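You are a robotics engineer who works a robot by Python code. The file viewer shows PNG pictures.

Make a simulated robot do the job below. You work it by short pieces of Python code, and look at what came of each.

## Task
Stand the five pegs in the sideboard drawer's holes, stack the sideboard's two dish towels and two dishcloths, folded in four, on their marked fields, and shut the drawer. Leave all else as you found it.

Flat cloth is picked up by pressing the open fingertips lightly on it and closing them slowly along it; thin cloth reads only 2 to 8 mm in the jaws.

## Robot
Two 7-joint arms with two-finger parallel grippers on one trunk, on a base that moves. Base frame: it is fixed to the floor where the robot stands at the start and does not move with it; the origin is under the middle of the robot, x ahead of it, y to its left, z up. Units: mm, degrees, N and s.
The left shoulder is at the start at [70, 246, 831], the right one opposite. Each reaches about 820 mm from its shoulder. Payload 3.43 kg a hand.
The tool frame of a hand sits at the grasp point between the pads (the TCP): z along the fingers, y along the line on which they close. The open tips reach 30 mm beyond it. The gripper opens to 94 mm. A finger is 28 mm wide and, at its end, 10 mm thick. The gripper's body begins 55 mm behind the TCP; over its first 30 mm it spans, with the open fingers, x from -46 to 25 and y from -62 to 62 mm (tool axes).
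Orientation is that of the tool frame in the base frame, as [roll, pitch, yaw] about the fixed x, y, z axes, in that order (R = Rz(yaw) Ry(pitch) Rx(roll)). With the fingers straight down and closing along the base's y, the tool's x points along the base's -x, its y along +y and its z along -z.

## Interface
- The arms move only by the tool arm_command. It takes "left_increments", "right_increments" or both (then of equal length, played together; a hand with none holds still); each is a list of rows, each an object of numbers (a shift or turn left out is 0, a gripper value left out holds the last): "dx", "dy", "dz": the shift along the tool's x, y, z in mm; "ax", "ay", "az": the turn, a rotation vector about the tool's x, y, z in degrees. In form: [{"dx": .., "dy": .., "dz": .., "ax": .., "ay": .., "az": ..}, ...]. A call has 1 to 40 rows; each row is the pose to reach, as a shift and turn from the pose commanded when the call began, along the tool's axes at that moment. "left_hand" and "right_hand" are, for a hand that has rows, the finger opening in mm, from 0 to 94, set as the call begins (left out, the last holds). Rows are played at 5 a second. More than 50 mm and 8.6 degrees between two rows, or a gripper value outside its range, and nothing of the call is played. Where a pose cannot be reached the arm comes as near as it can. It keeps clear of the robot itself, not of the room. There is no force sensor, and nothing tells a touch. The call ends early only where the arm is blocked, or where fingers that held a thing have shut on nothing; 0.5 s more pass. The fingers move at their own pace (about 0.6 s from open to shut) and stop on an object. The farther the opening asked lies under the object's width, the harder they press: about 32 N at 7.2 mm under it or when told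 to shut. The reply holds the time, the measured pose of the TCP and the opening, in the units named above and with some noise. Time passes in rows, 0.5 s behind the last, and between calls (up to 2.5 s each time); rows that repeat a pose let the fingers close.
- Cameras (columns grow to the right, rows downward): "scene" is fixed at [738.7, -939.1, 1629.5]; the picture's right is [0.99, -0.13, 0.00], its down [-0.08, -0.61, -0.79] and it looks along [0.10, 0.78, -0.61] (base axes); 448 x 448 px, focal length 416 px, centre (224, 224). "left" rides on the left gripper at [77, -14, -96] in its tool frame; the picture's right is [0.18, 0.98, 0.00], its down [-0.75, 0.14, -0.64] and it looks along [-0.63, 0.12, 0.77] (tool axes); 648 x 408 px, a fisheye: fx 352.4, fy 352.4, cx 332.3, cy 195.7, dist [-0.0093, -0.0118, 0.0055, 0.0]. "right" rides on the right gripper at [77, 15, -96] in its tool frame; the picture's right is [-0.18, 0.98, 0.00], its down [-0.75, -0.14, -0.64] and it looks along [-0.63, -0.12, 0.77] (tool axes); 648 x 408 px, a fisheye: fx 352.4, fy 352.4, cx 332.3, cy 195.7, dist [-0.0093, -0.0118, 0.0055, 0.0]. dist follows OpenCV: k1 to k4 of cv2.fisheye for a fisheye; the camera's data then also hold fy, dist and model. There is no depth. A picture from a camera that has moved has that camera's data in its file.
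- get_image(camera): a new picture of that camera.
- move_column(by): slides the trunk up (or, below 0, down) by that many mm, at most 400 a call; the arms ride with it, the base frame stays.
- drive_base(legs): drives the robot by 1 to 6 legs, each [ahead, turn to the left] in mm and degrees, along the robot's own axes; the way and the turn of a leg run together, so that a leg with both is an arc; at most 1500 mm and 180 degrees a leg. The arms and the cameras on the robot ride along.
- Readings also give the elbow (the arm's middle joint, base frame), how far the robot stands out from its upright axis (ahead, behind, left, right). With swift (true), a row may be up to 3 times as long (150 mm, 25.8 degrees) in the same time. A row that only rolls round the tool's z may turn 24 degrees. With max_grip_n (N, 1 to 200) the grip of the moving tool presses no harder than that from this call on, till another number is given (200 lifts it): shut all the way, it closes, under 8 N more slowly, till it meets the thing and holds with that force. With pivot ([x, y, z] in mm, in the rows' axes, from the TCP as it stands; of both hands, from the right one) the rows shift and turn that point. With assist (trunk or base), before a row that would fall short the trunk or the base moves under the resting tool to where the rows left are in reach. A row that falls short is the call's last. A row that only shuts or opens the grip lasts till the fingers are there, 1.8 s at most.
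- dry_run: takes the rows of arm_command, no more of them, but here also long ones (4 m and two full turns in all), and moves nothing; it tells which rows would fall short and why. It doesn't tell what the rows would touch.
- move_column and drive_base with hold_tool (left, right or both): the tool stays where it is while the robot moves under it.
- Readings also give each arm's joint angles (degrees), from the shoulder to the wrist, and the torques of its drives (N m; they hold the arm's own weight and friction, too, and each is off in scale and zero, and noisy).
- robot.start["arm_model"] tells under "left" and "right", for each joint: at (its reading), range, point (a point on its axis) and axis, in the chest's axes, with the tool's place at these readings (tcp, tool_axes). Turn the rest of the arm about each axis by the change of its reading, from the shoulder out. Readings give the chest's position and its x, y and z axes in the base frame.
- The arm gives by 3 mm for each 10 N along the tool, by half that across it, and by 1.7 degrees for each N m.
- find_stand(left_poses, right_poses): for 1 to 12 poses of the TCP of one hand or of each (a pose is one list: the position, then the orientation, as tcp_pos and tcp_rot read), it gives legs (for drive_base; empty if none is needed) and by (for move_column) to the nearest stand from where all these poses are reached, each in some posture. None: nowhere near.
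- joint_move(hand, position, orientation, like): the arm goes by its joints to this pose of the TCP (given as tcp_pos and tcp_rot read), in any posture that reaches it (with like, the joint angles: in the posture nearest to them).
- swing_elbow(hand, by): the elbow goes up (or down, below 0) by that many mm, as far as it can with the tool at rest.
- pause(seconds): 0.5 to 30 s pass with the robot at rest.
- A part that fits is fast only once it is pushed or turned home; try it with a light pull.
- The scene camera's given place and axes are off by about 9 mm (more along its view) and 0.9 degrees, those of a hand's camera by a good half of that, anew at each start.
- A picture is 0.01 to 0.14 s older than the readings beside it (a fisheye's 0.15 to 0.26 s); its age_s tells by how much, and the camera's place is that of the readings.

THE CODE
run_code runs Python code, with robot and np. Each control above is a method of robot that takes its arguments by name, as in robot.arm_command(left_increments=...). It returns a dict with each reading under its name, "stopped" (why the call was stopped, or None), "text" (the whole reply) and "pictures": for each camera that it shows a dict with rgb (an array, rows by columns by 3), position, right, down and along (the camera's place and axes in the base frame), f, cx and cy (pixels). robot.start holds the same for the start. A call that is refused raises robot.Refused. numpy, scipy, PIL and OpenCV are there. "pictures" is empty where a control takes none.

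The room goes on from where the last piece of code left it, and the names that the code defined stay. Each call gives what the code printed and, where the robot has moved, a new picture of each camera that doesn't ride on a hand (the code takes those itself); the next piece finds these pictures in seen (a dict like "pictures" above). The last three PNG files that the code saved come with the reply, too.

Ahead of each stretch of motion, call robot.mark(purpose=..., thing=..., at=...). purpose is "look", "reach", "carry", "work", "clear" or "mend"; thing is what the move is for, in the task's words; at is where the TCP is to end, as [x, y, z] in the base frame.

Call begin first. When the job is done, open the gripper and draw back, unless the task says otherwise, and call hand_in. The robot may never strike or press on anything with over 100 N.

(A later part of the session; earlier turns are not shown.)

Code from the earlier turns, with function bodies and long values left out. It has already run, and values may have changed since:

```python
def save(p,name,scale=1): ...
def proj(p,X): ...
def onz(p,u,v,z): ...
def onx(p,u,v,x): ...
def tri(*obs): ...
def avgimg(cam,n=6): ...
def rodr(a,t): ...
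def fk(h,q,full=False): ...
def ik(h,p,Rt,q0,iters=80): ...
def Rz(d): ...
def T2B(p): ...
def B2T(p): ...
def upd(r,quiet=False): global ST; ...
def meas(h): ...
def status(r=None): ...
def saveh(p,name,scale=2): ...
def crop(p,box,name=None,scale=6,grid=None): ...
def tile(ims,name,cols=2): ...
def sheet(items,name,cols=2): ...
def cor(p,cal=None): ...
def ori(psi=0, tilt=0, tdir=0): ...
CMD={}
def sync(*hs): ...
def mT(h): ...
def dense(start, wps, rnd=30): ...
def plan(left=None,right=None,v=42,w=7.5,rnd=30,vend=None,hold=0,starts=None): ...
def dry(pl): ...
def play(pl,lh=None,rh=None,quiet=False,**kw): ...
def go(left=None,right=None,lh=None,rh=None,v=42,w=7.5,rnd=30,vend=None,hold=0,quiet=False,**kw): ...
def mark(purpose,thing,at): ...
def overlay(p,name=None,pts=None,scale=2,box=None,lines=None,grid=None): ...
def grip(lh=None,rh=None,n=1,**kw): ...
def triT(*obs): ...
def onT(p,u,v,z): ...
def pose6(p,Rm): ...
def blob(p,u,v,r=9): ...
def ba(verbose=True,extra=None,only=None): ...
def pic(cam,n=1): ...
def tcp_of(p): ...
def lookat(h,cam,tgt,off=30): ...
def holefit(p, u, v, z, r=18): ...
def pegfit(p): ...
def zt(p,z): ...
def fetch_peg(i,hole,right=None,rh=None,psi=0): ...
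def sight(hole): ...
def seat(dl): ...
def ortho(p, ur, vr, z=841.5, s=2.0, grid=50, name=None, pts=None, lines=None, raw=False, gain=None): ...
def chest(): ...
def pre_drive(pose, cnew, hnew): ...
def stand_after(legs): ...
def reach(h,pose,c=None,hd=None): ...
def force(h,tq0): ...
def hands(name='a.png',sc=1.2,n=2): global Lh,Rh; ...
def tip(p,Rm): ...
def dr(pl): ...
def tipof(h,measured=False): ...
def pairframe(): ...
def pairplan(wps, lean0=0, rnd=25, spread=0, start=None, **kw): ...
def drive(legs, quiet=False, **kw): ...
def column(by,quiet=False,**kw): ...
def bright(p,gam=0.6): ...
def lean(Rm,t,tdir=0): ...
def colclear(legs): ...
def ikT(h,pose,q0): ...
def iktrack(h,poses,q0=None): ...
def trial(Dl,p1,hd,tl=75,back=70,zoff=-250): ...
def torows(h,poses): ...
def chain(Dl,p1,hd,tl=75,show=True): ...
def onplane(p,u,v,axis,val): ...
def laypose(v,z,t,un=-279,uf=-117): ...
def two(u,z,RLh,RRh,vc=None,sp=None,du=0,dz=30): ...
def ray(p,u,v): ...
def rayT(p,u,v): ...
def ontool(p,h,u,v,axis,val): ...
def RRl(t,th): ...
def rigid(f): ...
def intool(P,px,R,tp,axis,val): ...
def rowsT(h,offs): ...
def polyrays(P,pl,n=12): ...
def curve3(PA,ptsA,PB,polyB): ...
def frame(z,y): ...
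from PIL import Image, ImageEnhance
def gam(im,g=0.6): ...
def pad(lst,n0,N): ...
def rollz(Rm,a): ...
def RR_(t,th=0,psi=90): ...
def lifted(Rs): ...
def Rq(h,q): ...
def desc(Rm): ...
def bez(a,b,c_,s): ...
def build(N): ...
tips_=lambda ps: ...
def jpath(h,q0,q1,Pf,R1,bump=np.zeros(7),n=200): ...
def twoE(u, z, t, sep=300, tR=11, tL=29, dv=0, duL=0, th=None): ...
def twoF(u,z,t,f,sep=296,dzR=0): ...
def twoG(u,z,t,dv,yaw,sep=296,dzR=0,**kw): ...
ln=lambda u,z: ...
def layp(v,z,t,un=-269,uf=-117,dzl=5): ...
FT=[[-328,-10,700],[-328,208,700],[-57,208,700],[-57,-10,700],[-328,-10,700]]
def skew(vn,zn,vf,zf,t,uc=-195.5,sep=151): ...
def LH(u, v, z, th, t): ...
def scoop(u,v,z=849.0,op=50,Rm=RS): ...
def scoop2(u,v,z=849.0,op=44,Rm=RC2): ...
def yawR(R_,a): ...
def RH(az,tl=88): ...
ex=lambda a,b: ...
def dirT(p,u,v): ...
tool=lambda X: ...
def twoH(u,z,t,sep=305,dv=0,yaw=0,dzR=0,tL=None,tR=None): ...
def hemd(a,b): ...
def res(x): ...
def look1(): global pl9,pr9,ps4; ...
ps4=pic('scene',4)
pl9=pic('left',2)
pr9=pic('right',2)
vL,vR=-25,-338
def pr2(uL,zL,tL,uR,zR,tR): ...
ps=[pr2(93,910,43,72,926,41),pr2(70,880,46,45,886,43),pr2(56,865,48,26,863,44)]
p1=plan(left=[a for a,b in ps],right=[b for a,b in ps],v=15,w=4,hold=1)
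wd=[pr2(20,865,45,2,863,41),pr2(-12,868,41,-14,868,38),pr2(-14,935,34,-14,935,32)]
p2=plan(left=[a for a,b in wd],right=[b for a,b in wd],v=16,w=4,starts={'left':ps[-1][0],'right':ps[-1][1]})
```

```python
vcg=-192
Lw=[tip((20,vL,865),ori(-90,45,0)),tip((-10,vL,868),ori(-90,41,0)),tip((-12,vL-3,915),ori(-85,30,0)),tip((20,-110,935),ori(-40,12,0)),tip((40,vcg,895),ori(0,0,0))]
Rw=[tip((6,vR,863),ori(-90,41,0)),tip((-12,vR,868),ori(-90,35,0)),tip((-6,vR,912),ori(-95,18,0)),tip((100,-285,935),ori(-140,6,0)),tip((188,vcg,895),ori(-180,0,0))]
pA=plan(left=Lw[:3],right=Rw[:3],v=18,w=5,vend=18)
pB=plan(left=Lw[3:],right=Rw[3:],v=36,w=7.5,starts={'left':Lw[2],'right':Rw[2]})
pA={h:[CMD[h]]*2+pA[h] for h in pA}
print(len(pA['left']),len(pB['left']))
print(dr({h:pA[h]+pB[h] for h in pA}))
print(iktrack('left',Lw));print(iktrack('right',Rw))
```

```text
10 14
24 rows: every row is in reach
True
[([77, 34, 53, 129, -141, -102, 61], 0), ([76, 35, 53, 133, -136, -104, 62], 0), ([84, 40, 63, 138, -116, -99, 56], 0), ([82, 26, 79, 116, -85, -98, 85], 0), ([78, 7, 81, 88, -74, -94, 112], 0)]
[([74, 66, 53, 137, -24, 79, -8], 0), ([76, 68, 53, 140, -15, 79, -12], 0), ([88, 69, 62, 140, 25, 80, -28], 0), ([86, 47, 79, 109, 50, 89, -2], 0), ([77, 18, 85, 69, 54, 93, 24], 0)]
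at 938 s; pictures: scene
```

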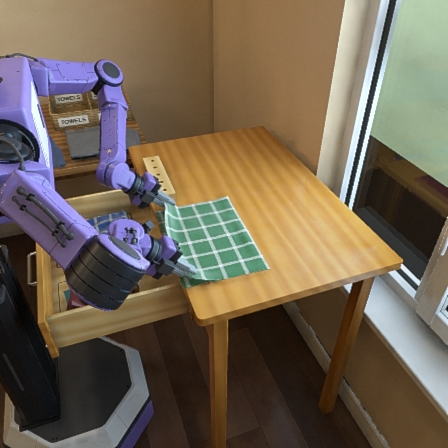

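```python
pA=plan(left=Lw[:3],right=Rw[:3],v=17,w=5)
pA={h:[CMD[h]]*2+pA[h] for h in pA}
mark('clear','green dish towel',Lw[2][0])
play(pA,lh=22,rh=22)
def look2(z=846):
    global ps4,pl9,pr9
    ps4=pic('scene',3);pl9=pic('left');pr9=pic('right')
    crop(ps4,(140,150,300,310),'s.png',6,20)
    tile([Image.fromarray(pl9['rgb']),Image.fromarray(pr9['rgb'])],'l1.png',2)
    tile([ortho(p,(-60,280),(-420,40),z,1.4,20) for p in (pl9,pr9,ps4)],'o.png',3)
look2()
```

```text
left T [-26.5 -27.3 939.5] z [0.5, 0.0, -0.86] y [0.86, 0.08, 0.5] gap 22.2 q [84, 39, 62, 138, -117, -99, 56]
right T [ -14.7 -338.7  940.6] z [0.31, 0.0, -0.95] y [0.95, -0.09, 0.31] gap 22.0 q [89, 70, 61, 140, 25, 80, -28]
t 941.5 chest T [-381.1 -122.8 1252.8] hd -0.35
rows 12 err {'left': array([ 0.5,  0.7, -1.5]), 'right': array([ 0.6, -0.7,  0.1])} {'left': np.float64(0.36), 'right': np.float64(0.31)}
at 941 s; pictures: scene, s.png, l1.png, o.png
```

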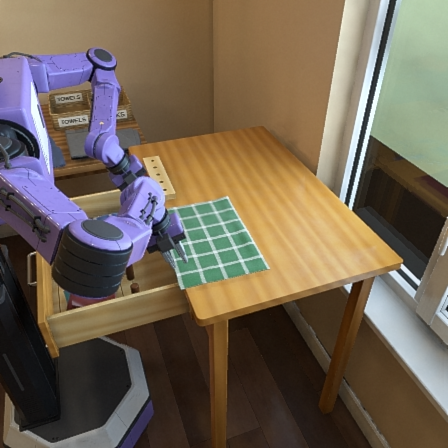

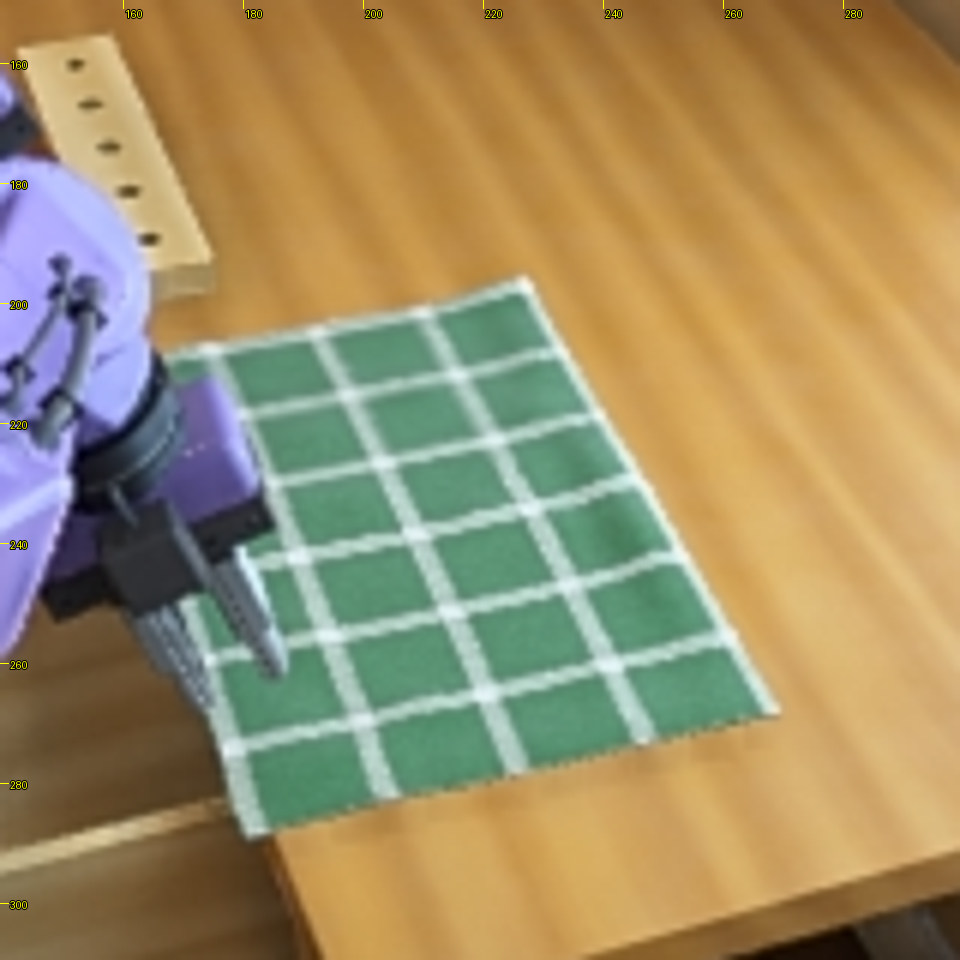

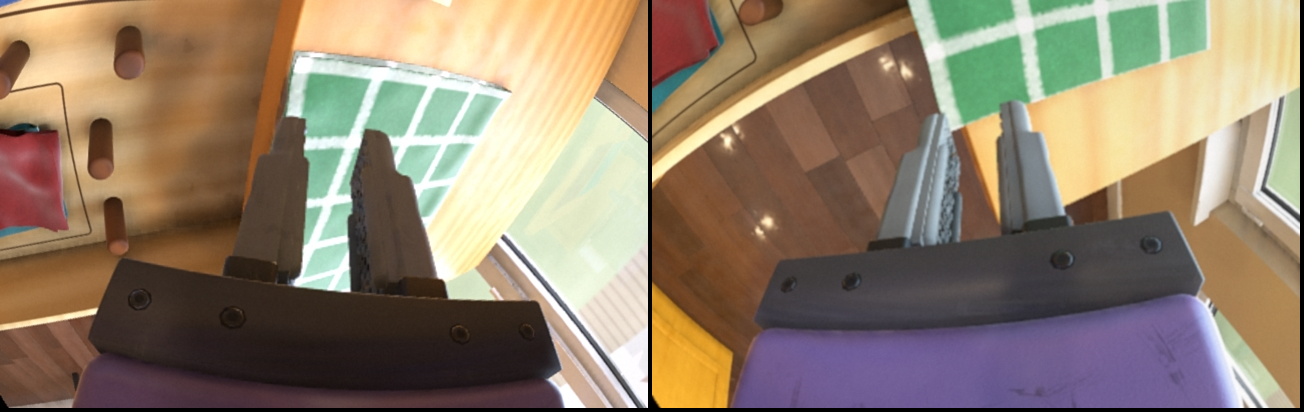

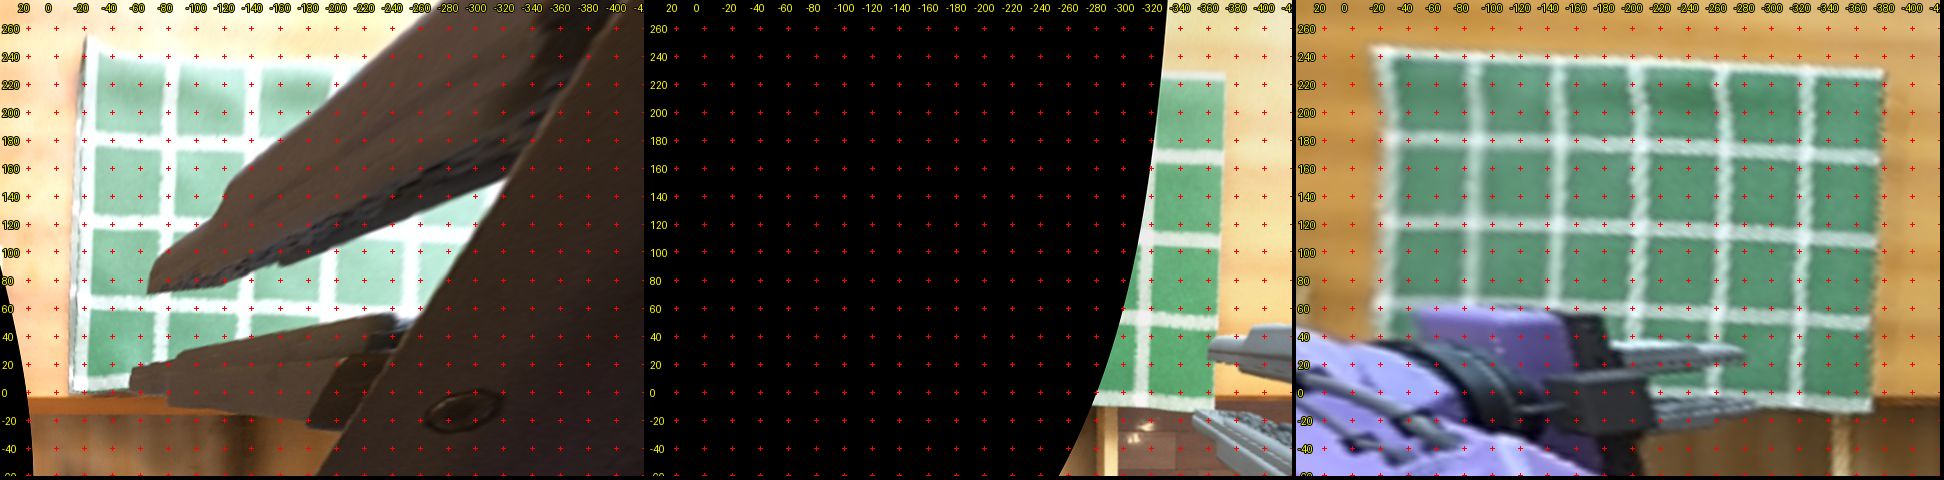

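```python
yw=-2.2
PN=np.array([39,-190.5]);PF=np.array([189,-196.2])
def pinch(z,t=0,dn=(0,0),df=(0,0)):
    return tip((*(PN+dn),z),ori(yw,t,90+yw)),tip((*(PF+df),z),ori(-180+yw,t,90+yw))
a,b=pinch(880)
pB=plan(left=[Lw[3],a],right=[Rw[3],b],v=36,w=7.5)
if dr(pB):
    mark('reach','green dish towel',pinch(838)[0][0])
    play(pB,lh=74,rh=74)
look2()
```

```text
15 rows: every row is in reach
left T [  39.  -190.1  908.1] z [0.01, 0.01, -1.0] y [0.04, 1.0, 0.01] gap 73.7 q [76, 7, 79, 87, -76, -92, 109]
right T [ 190.  -197.5  910.4] z [0.0, 0.0, -1.0] y [-0.04, -1.0, -0.0] gap 73.7 q [75, 18, 86, 67, 53, 92, 26]
t 945.1 chest T [-381.1 -122.9 1253.7] hd -0.35
rows 15 err {'left': array([ 0. ,  0.4, -1.9]), 'right': array([ 1. , -1.3,  0.4])} {'left': np.float64(0.51), 'right': np.float64(0.1)}
at 945 s; pictures: scene, s.png, l1.png, o.png
```

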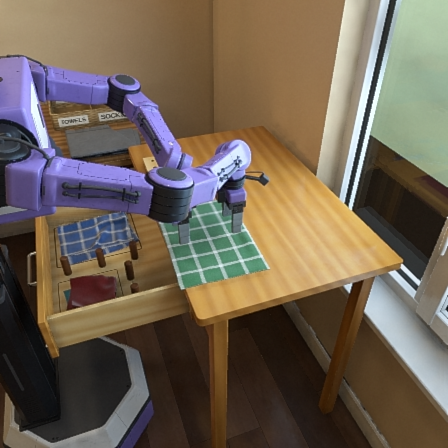

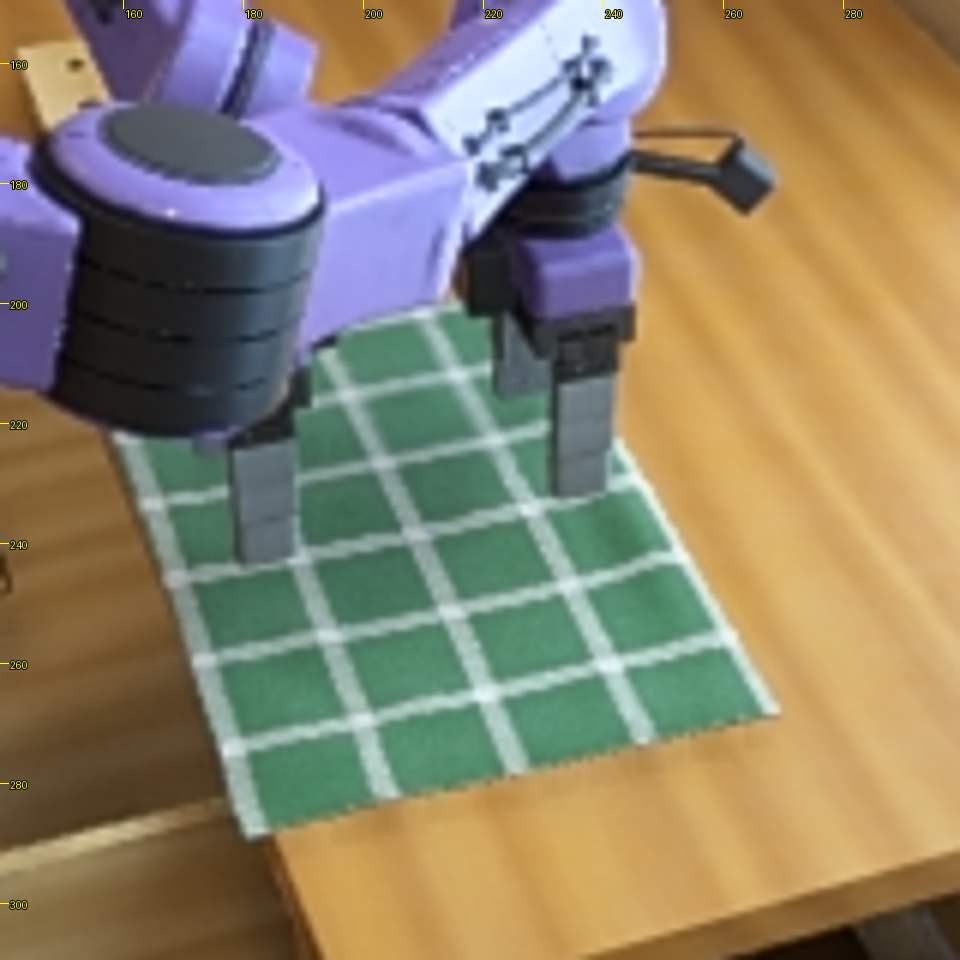

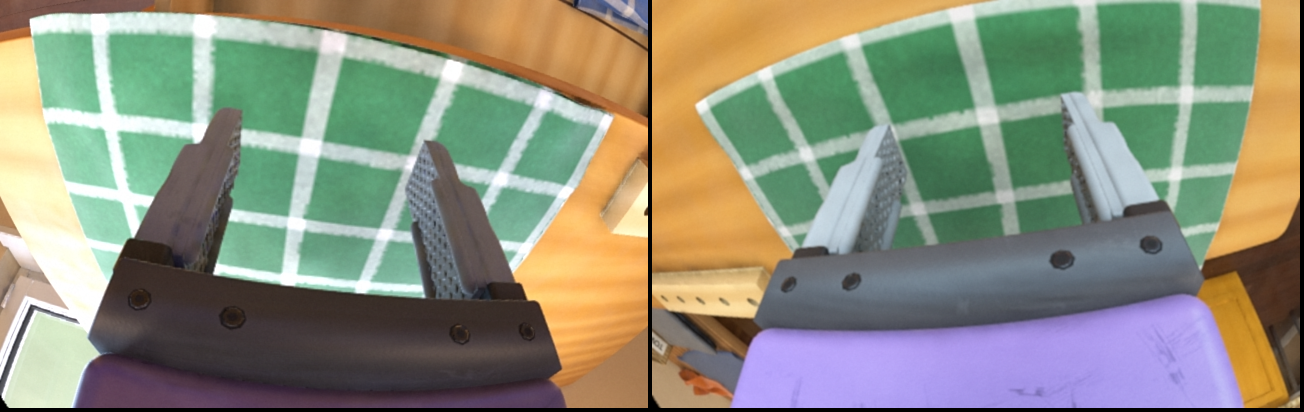

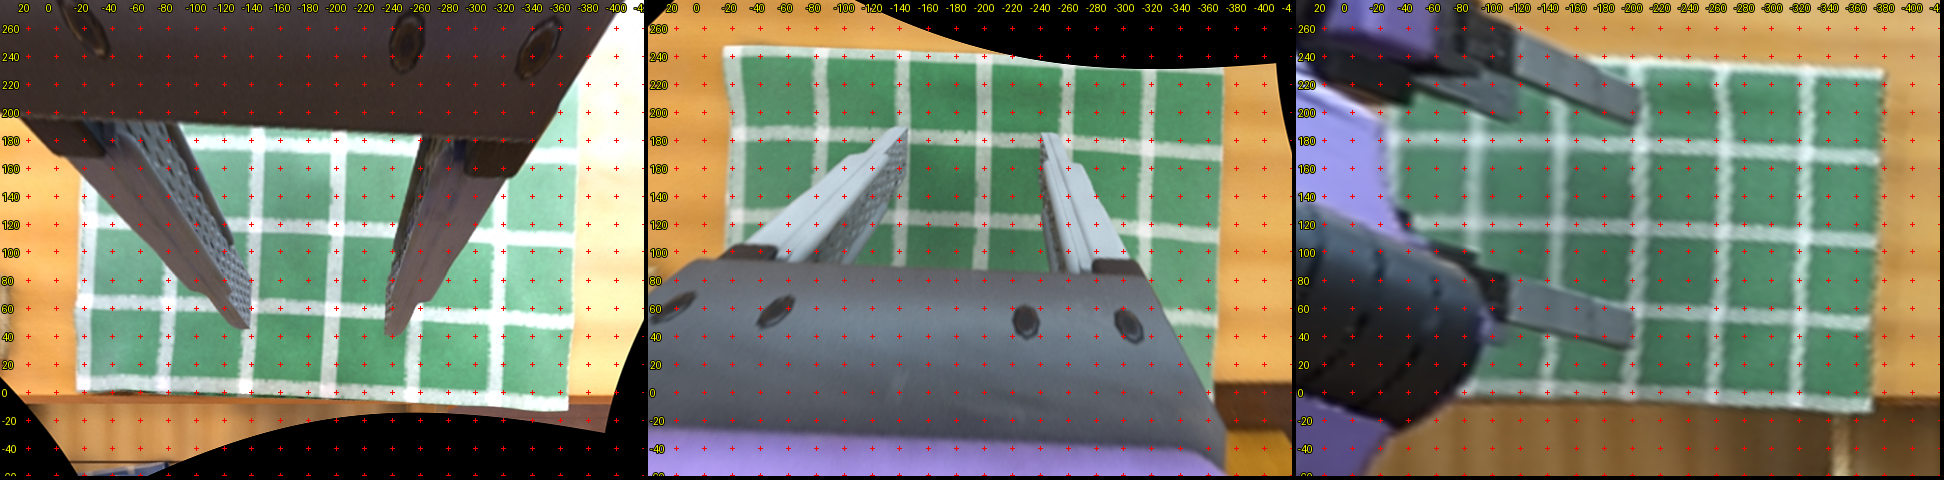

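```python
PN=np.array([39,-191.5]);PF=np.array([188,-193.5])
a,b=pinch(838);a=(a[0]+[0,0,1],a[1])
mark('reach','green dish towel',a[0])
go(left=[a],right=[b],v=18,vend=4,hold=1)
grip(0,0,n=6,max_grip_n=22)
def look3():
    global ps4,pl9,pr9
    ps4=pic('scene',3);pl9=pic('left');pr9=pic('right')
    crop(ps4,(140,150,300,310),'s.png',6,20)
    tile([Image.fromarray(pl9['rgb']),Image.fromarray(pr9['rgb'])],'l1.png',2)
    tile([crop(pl9,(230,30,430,230),None,4.5,20),crop(pr9,(230,20,430,220),None,4.5,20)],'o.png',2)
look3()
```

```text
left T [  39.8 -190.8  872.6] z [0.0, -0.0, -1.0] y [0.04, 1.0, -0.0] gap 73.7 q [72, 6, 78, 83, -80, -89, 105]
right T [ 188.8 -194.9  871.9] z [0.0, -0.0, -1.0] y [-0.04, -1.0, 0.0] gap 73.7 q [72, 15, 86, 62, 52, 88, 26]
t 946.7 chest T [-382.8 -122.4 1253. ] hd -0.35
rows 6 err {'left': array([0.8, 0.7, 3.6]), 'right': array([ 0.8, -1.4,  3.9])} {'left': np.float64(0.25), 'right': np.float64(0.2)}
left T [  39.7 -192.   872.7] z [-0.0, -0.0, -1.0] y [0.04, 1.0, -0.0] gap 6.4 q [73, 6, 77, 83, -80, -88, 105]
right T [ 188.2 -195.1  872. ] z [0.0, -0.0, -1.0] y [-0.04, -1.0, 0.0] gap 9.9 q [72, 15, 86, 63, 52, 88, 26]
t 950.3 chest T [-383.  -122.8 1252.8] hd -0.35
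rows 6 err {'left': array([ 0.7, -0.5,  3.7]), 'right': array([ 0.2, -1.6,  4. ])} {'left': np.float64(0.32), 'right': np.float64(0.22)}
at 950 s; pictures: scene, s.png, l1.png, o.png
```

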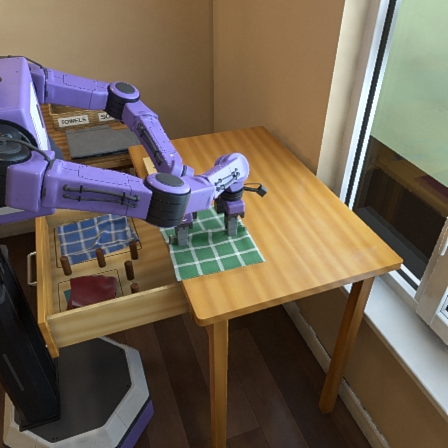

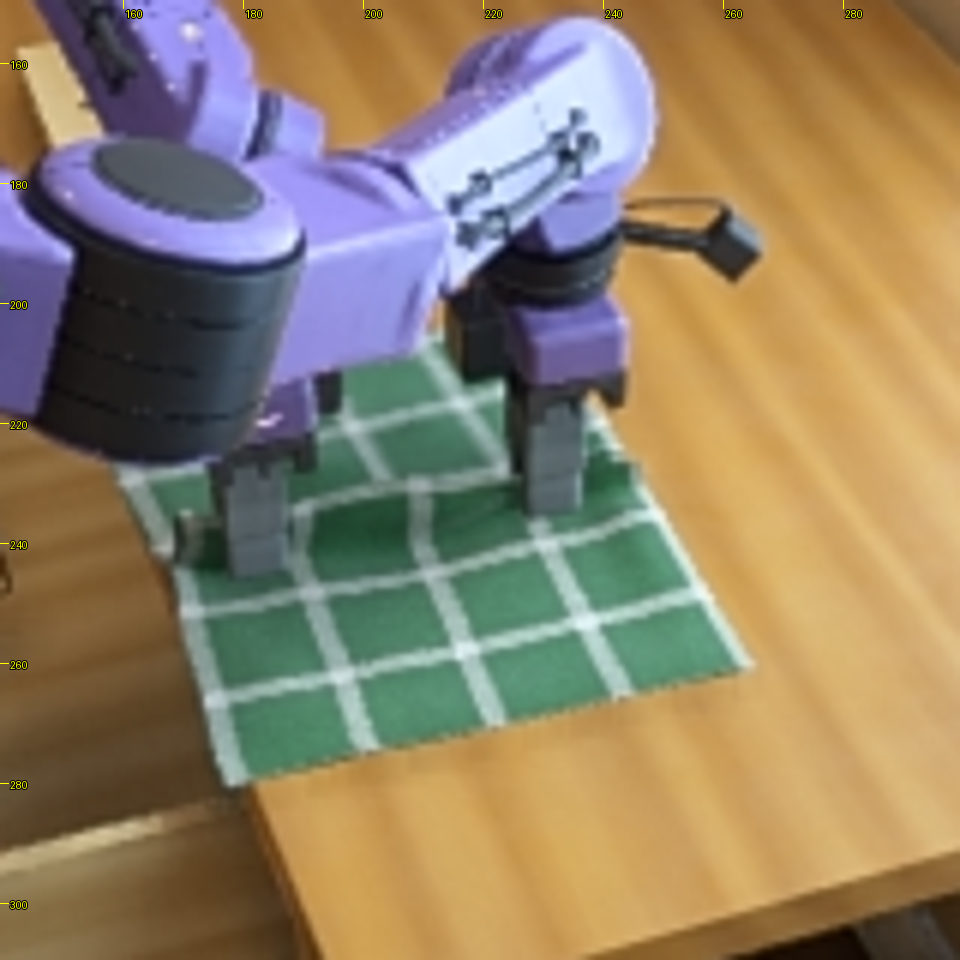

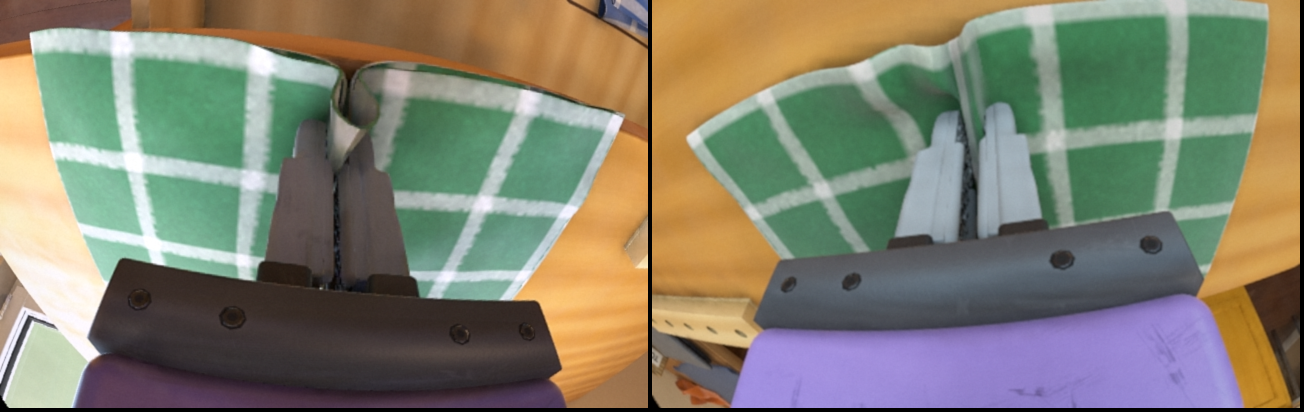

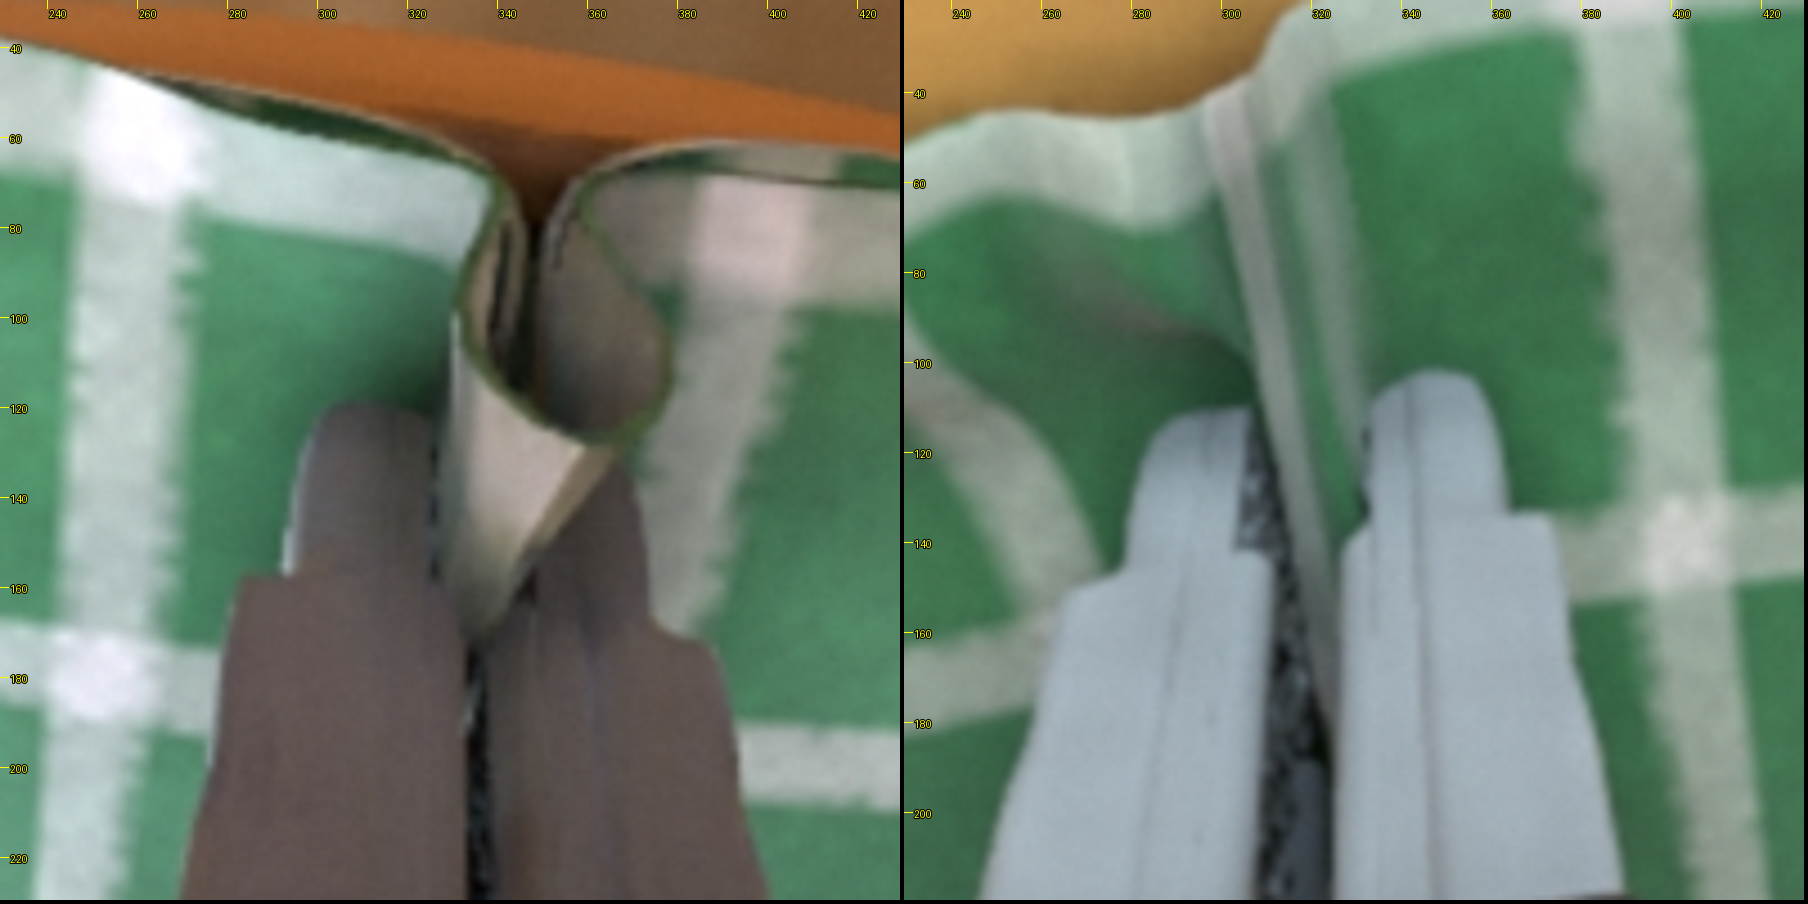

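```python
a,b=pinch(842);a=(a[0]+[0,0,1],a[1])
p_=plan(left=[a],right=[b],v=4,hold=3)
play(p_,0,0,max_grip_n=200)
look3()
```

```text
left T [  40.3 -191.8  872.9] z [-0.0, -0.0, -1.0] y [0.04, 1.0, -0.0] gap 6.4 q [73, 6, 77, 83, -80, -88, 105]
right T [ 188.5 -195.1  872.5] z [0.0, -0.0, -1.0] y [-0.04, -1.0, 0.0] gap 4.8 q [72, 15, 86, 63, 52, 88, 26]
t 951.6 chest T [-381.7 -122.9 1252.8] hd -0.35
rows 6 err {'left': array([ 1.3, -0.3, -0.1]), 'right': array([ 0.5, -1.6,  0.5])} {'left': np.float64(0.24), 'right': np.float64(0.22)}
at 952 s; pictures: scene, s.png, l1.png, o.png
```

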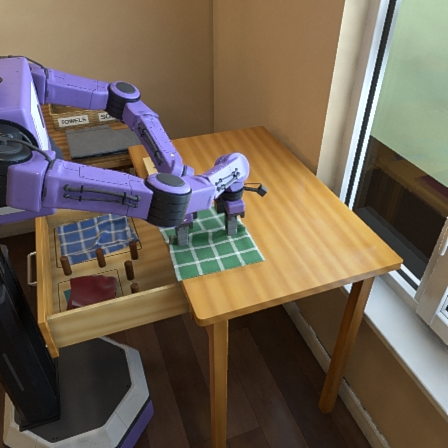

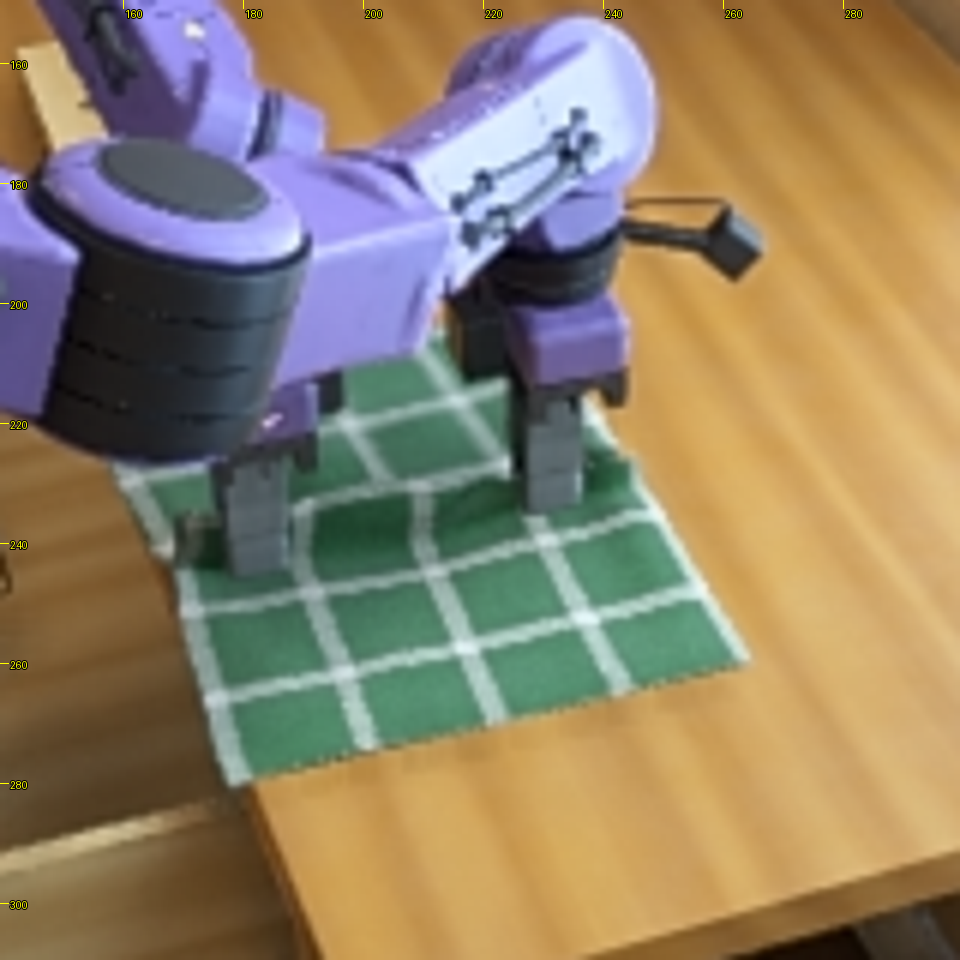

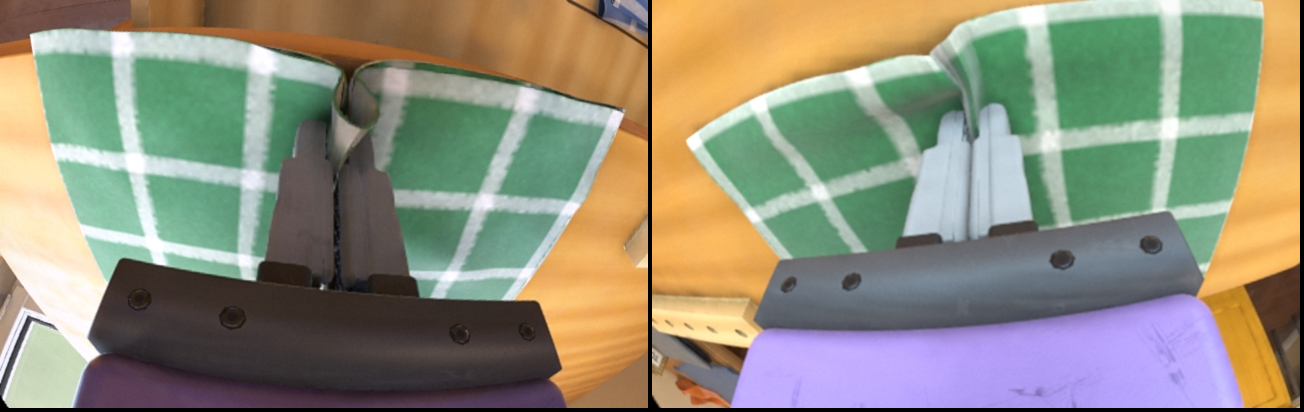

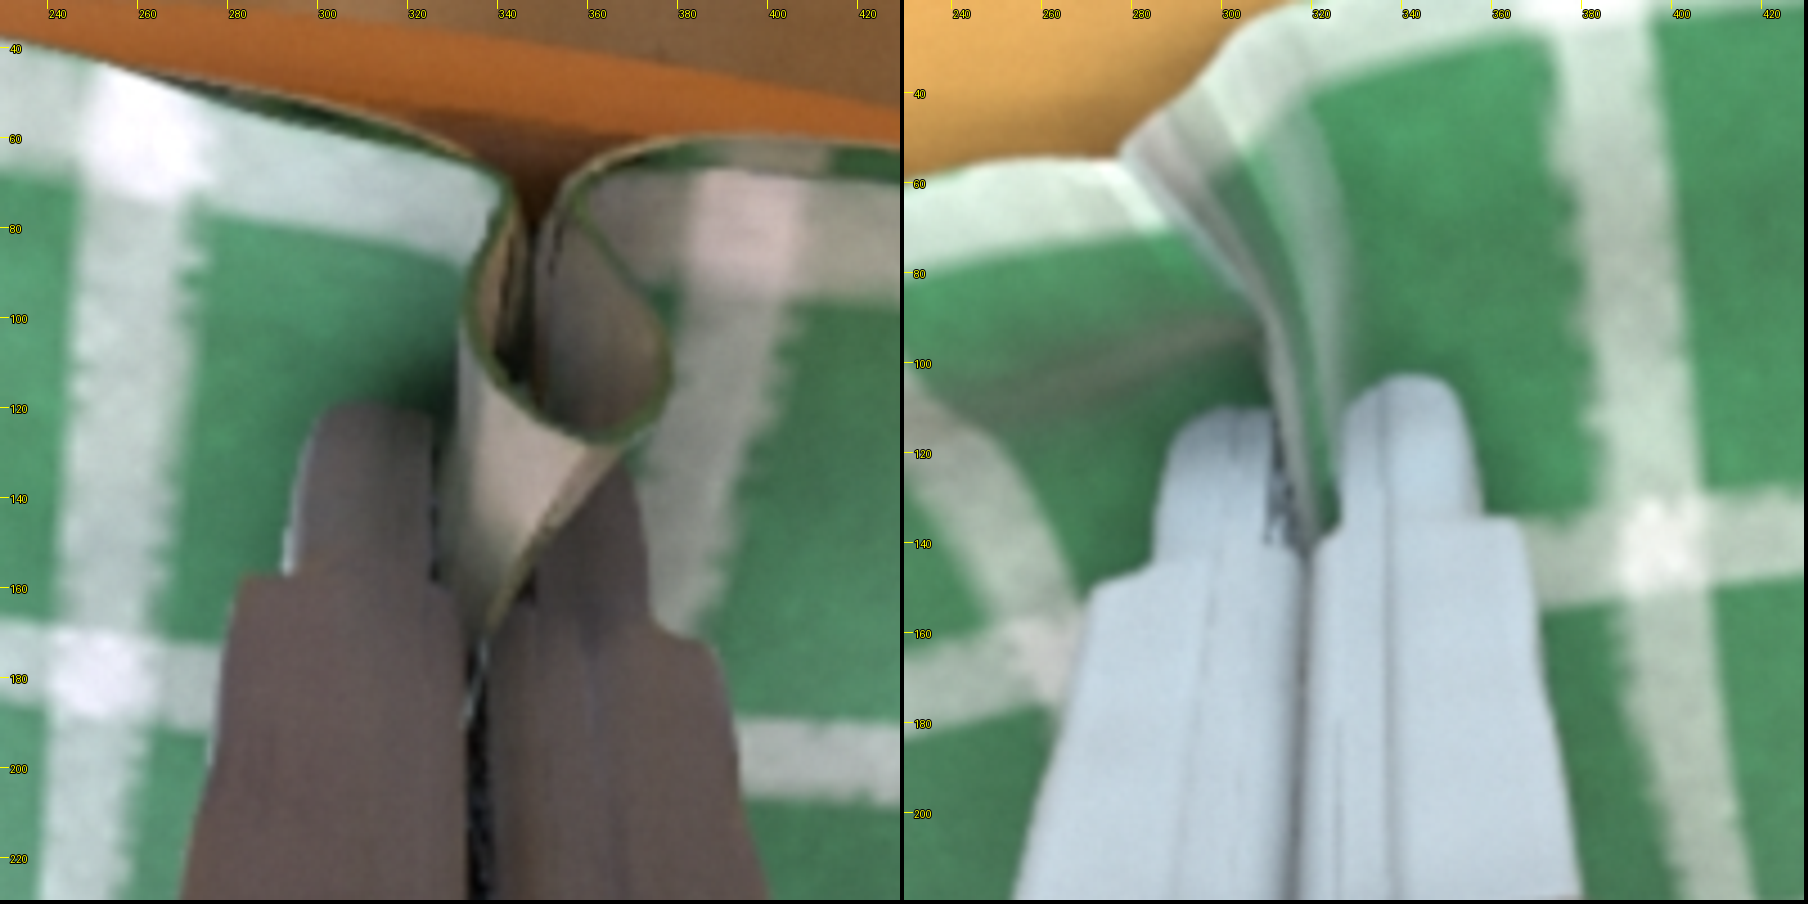

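```python
tile([ortho(p,(-60,280),(-400,20),846,2,20) for p in (pl9,pr9)],'o.png',2)
```

```text
at 952 s; pictures: o.png
```

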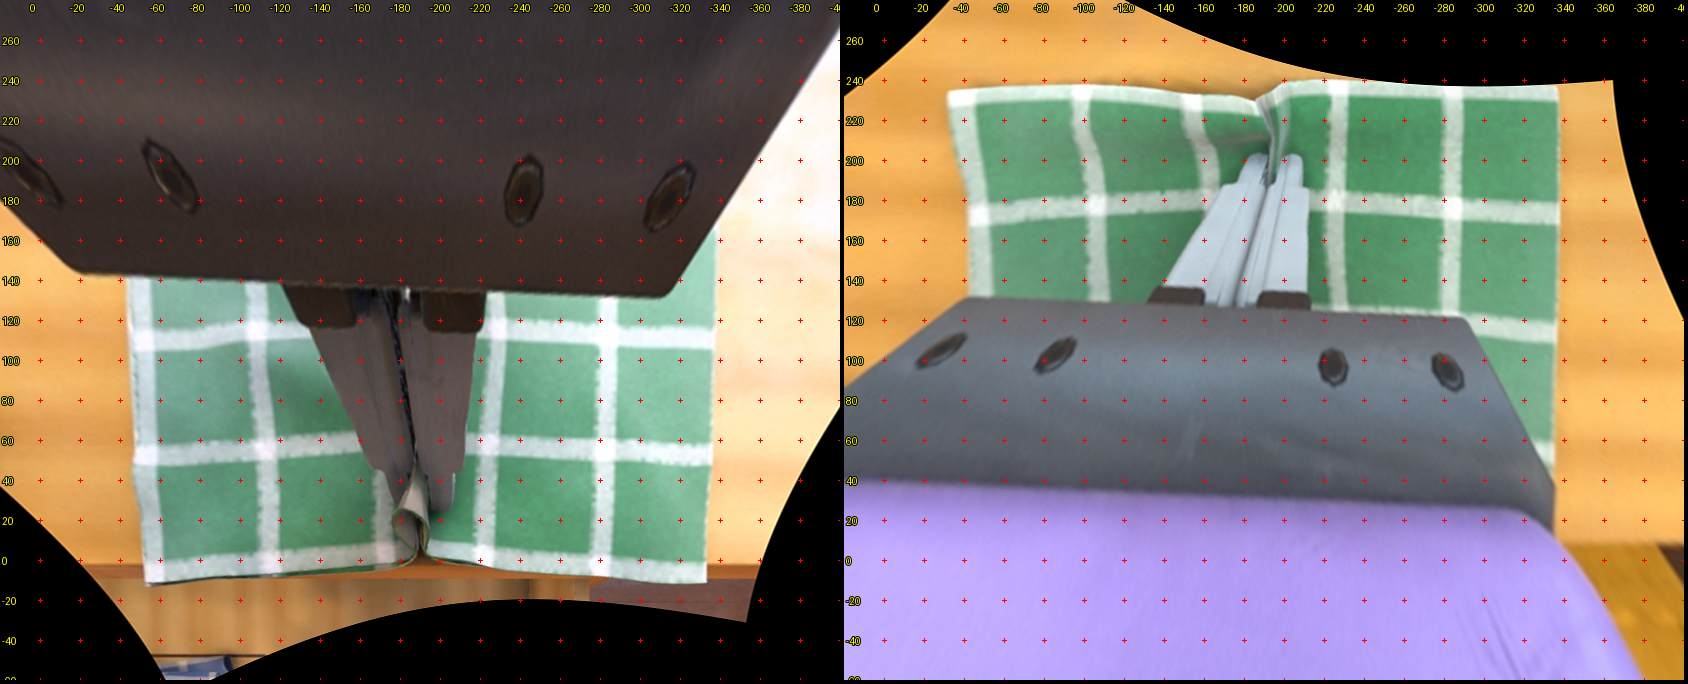

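```python
UN,UF=-266,-116
def lay(v,z,t,dzl=0,dvf=0):
    a,b=tip([UN,v,z+dzl],ori(0,t,90)),tip([UF,v+dvf,z],ori(180,t,90))
    return a,b
m,cn,hn=colclear([[-200,30]]);print(m,cn,hn)
tgt=[pre_drive(p,cn,hn) for p in lay(5,1050,-5,1.5)]
print([tips_(p) for p in tgt])
a1,b1=pinch(985);a1=(a1[0]+[0,0,1.5],a1[1])
pL=plan(left=[a1,tgt[0]],right=[b1,tgt[1]],v=20,w=4,rnd=50)
print([round(np.linalg.norm(tips_(a)-tips_(b))) for a,b in zip(pL['left'],pL['right'])])
print(dr(pL))
```

```text
42 [-573.  -172.9 1252.8] 29.650616912297615
[array([ -26.9, -122.3, 1051.5]), array([ 103. , -197.3, 1050. ])]
[149, 149, 149, 149, 149, 149, 149, 147, 146, 145, 145, 145, 145, 146, 148, 149, 150]
17 rows: every row is in reach
True
at 952 s; pictures: scene
```

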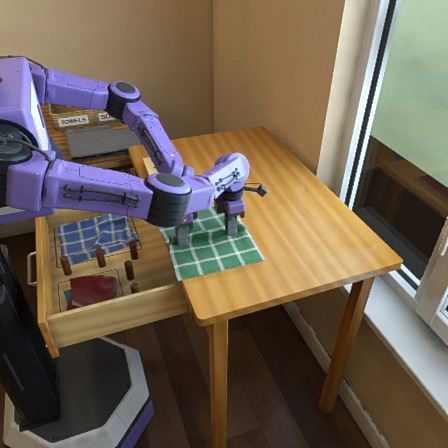

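```python
mark('carry','green dish towel',lay(155,730,-5)[0][0])
play(pL)
ps4=pic('scene',2);pl9=pic('left');pr9=pic('right')
crop(ps4,(100,110,280,290),'s.png',6,20)
tile([Image.fromarray(pl9['rgb']),Image.fromarray(pr9['rgb'])],'l1.png',2)
```

```text
left T [ -24.5 -120.3 1079.2] z [-0.04, -0.07, -1.0] y [0.49, 0.87, -0.09] gap 6.4 q [90, 28, 93, 118, -52, -107, 96]
right T [ 104.9 -195.9 1080. ] z [-0.04, -0.08, -1.0] y [-0.5, -0.86, 0.09] gap 4.6 q [91, 28, 91, 95, 52, 119, 57]
t 955.6 chest T [-380.9 -122.8 1252.5] hd -0.35
rows 17 err {'left': array([ 1.1, -0.2, -2.2]), 'right': array([ 0.6, -0.9,  0.1])} {'left': np.float64(0.32), 'right': np.float64(0.1)}
at 956 s; pictures: scene, s.png, l1.png
```

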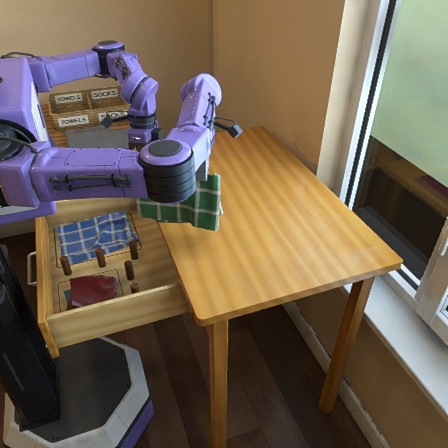

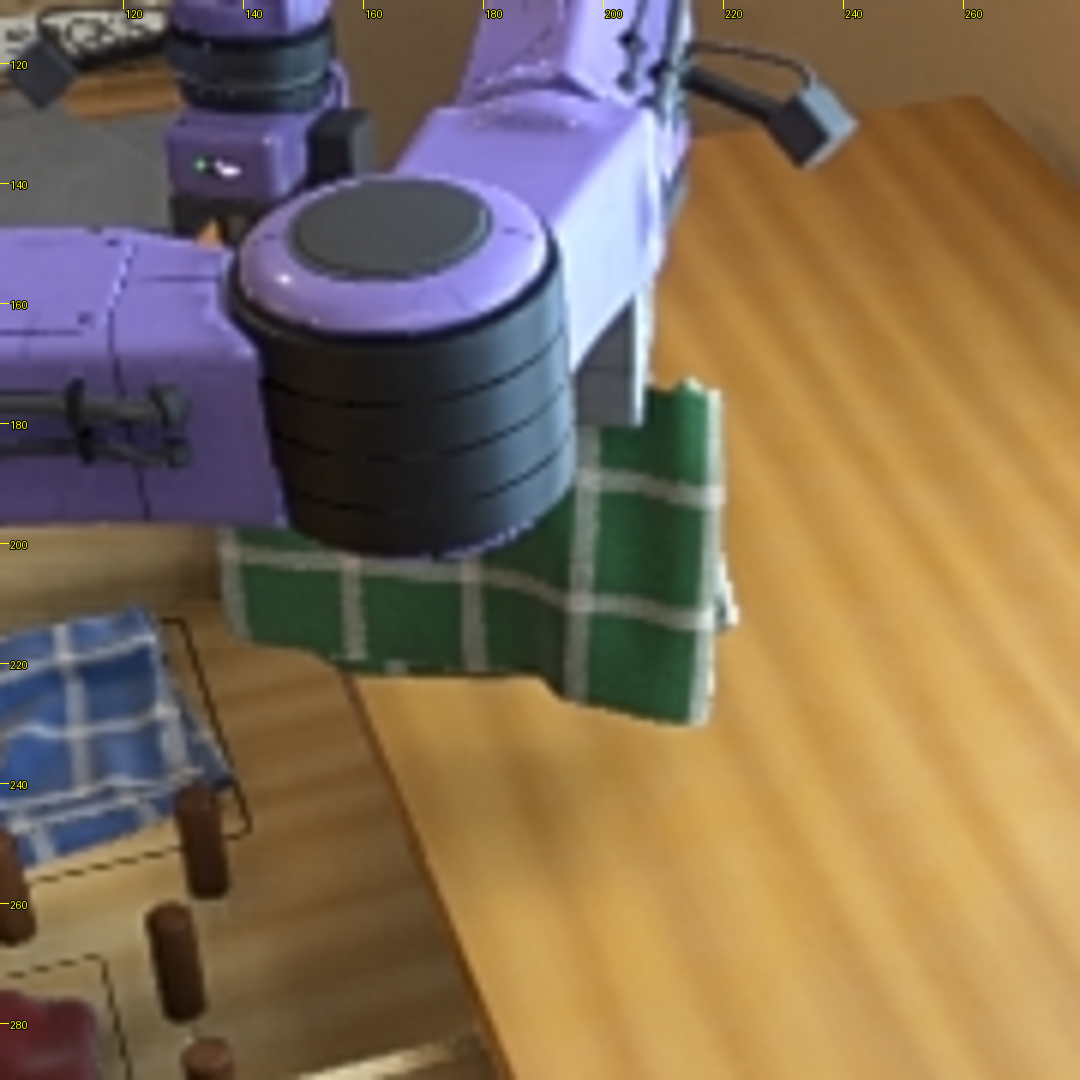

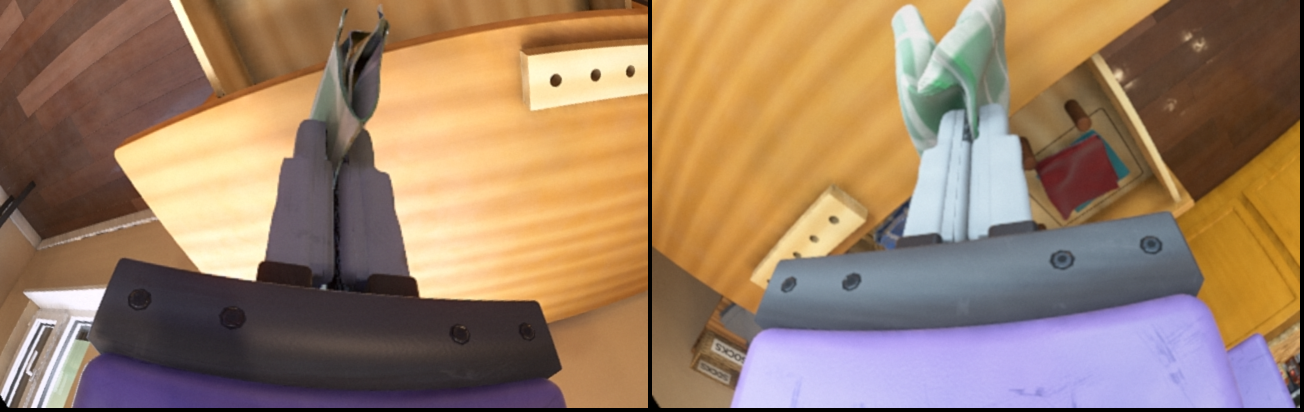

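```python
drive([[-200,30]])
print(tipof('left',True),tipof('right',True))
ps4=pic('scene',2);pl9=pic('left',2);pr9=pic('right',2)
crop(ps4,(30,120,210,300),'s.png',6,20)
tile([Image.fromarray(pl9['rgb']),Image.fromarray(pr9['rgb'])],'l1.png',2)
tile([ortho(p,(-370,-20),(-90,260),710,2.4,20,lines=[FT]) for p in (pl9,pr9)],'o.png',2)
```

```text
left T [-261.5   12.4 1080.1] z [0.0, -0.08, -1.0] y [-0.02, 1.0, -0.08] gap 6.4 q [90, 27, 93, 118, -52, -107, 96]
right T [-111.1   14.  1080.5] z [0.0, -0.09, -1.0] y [0.01, -1.0, 0.09] gap 4.6 q [91, 28, 91, 95, 52, 119, 57]
t 959.0 chest T [-565.9 -172.  1252.5] hd 30.5
[-261.5   10.  1050.2] [-111.    11.4 1050.6]
at 959 s; pictures: scene, s.png, l1.png, o.png
```

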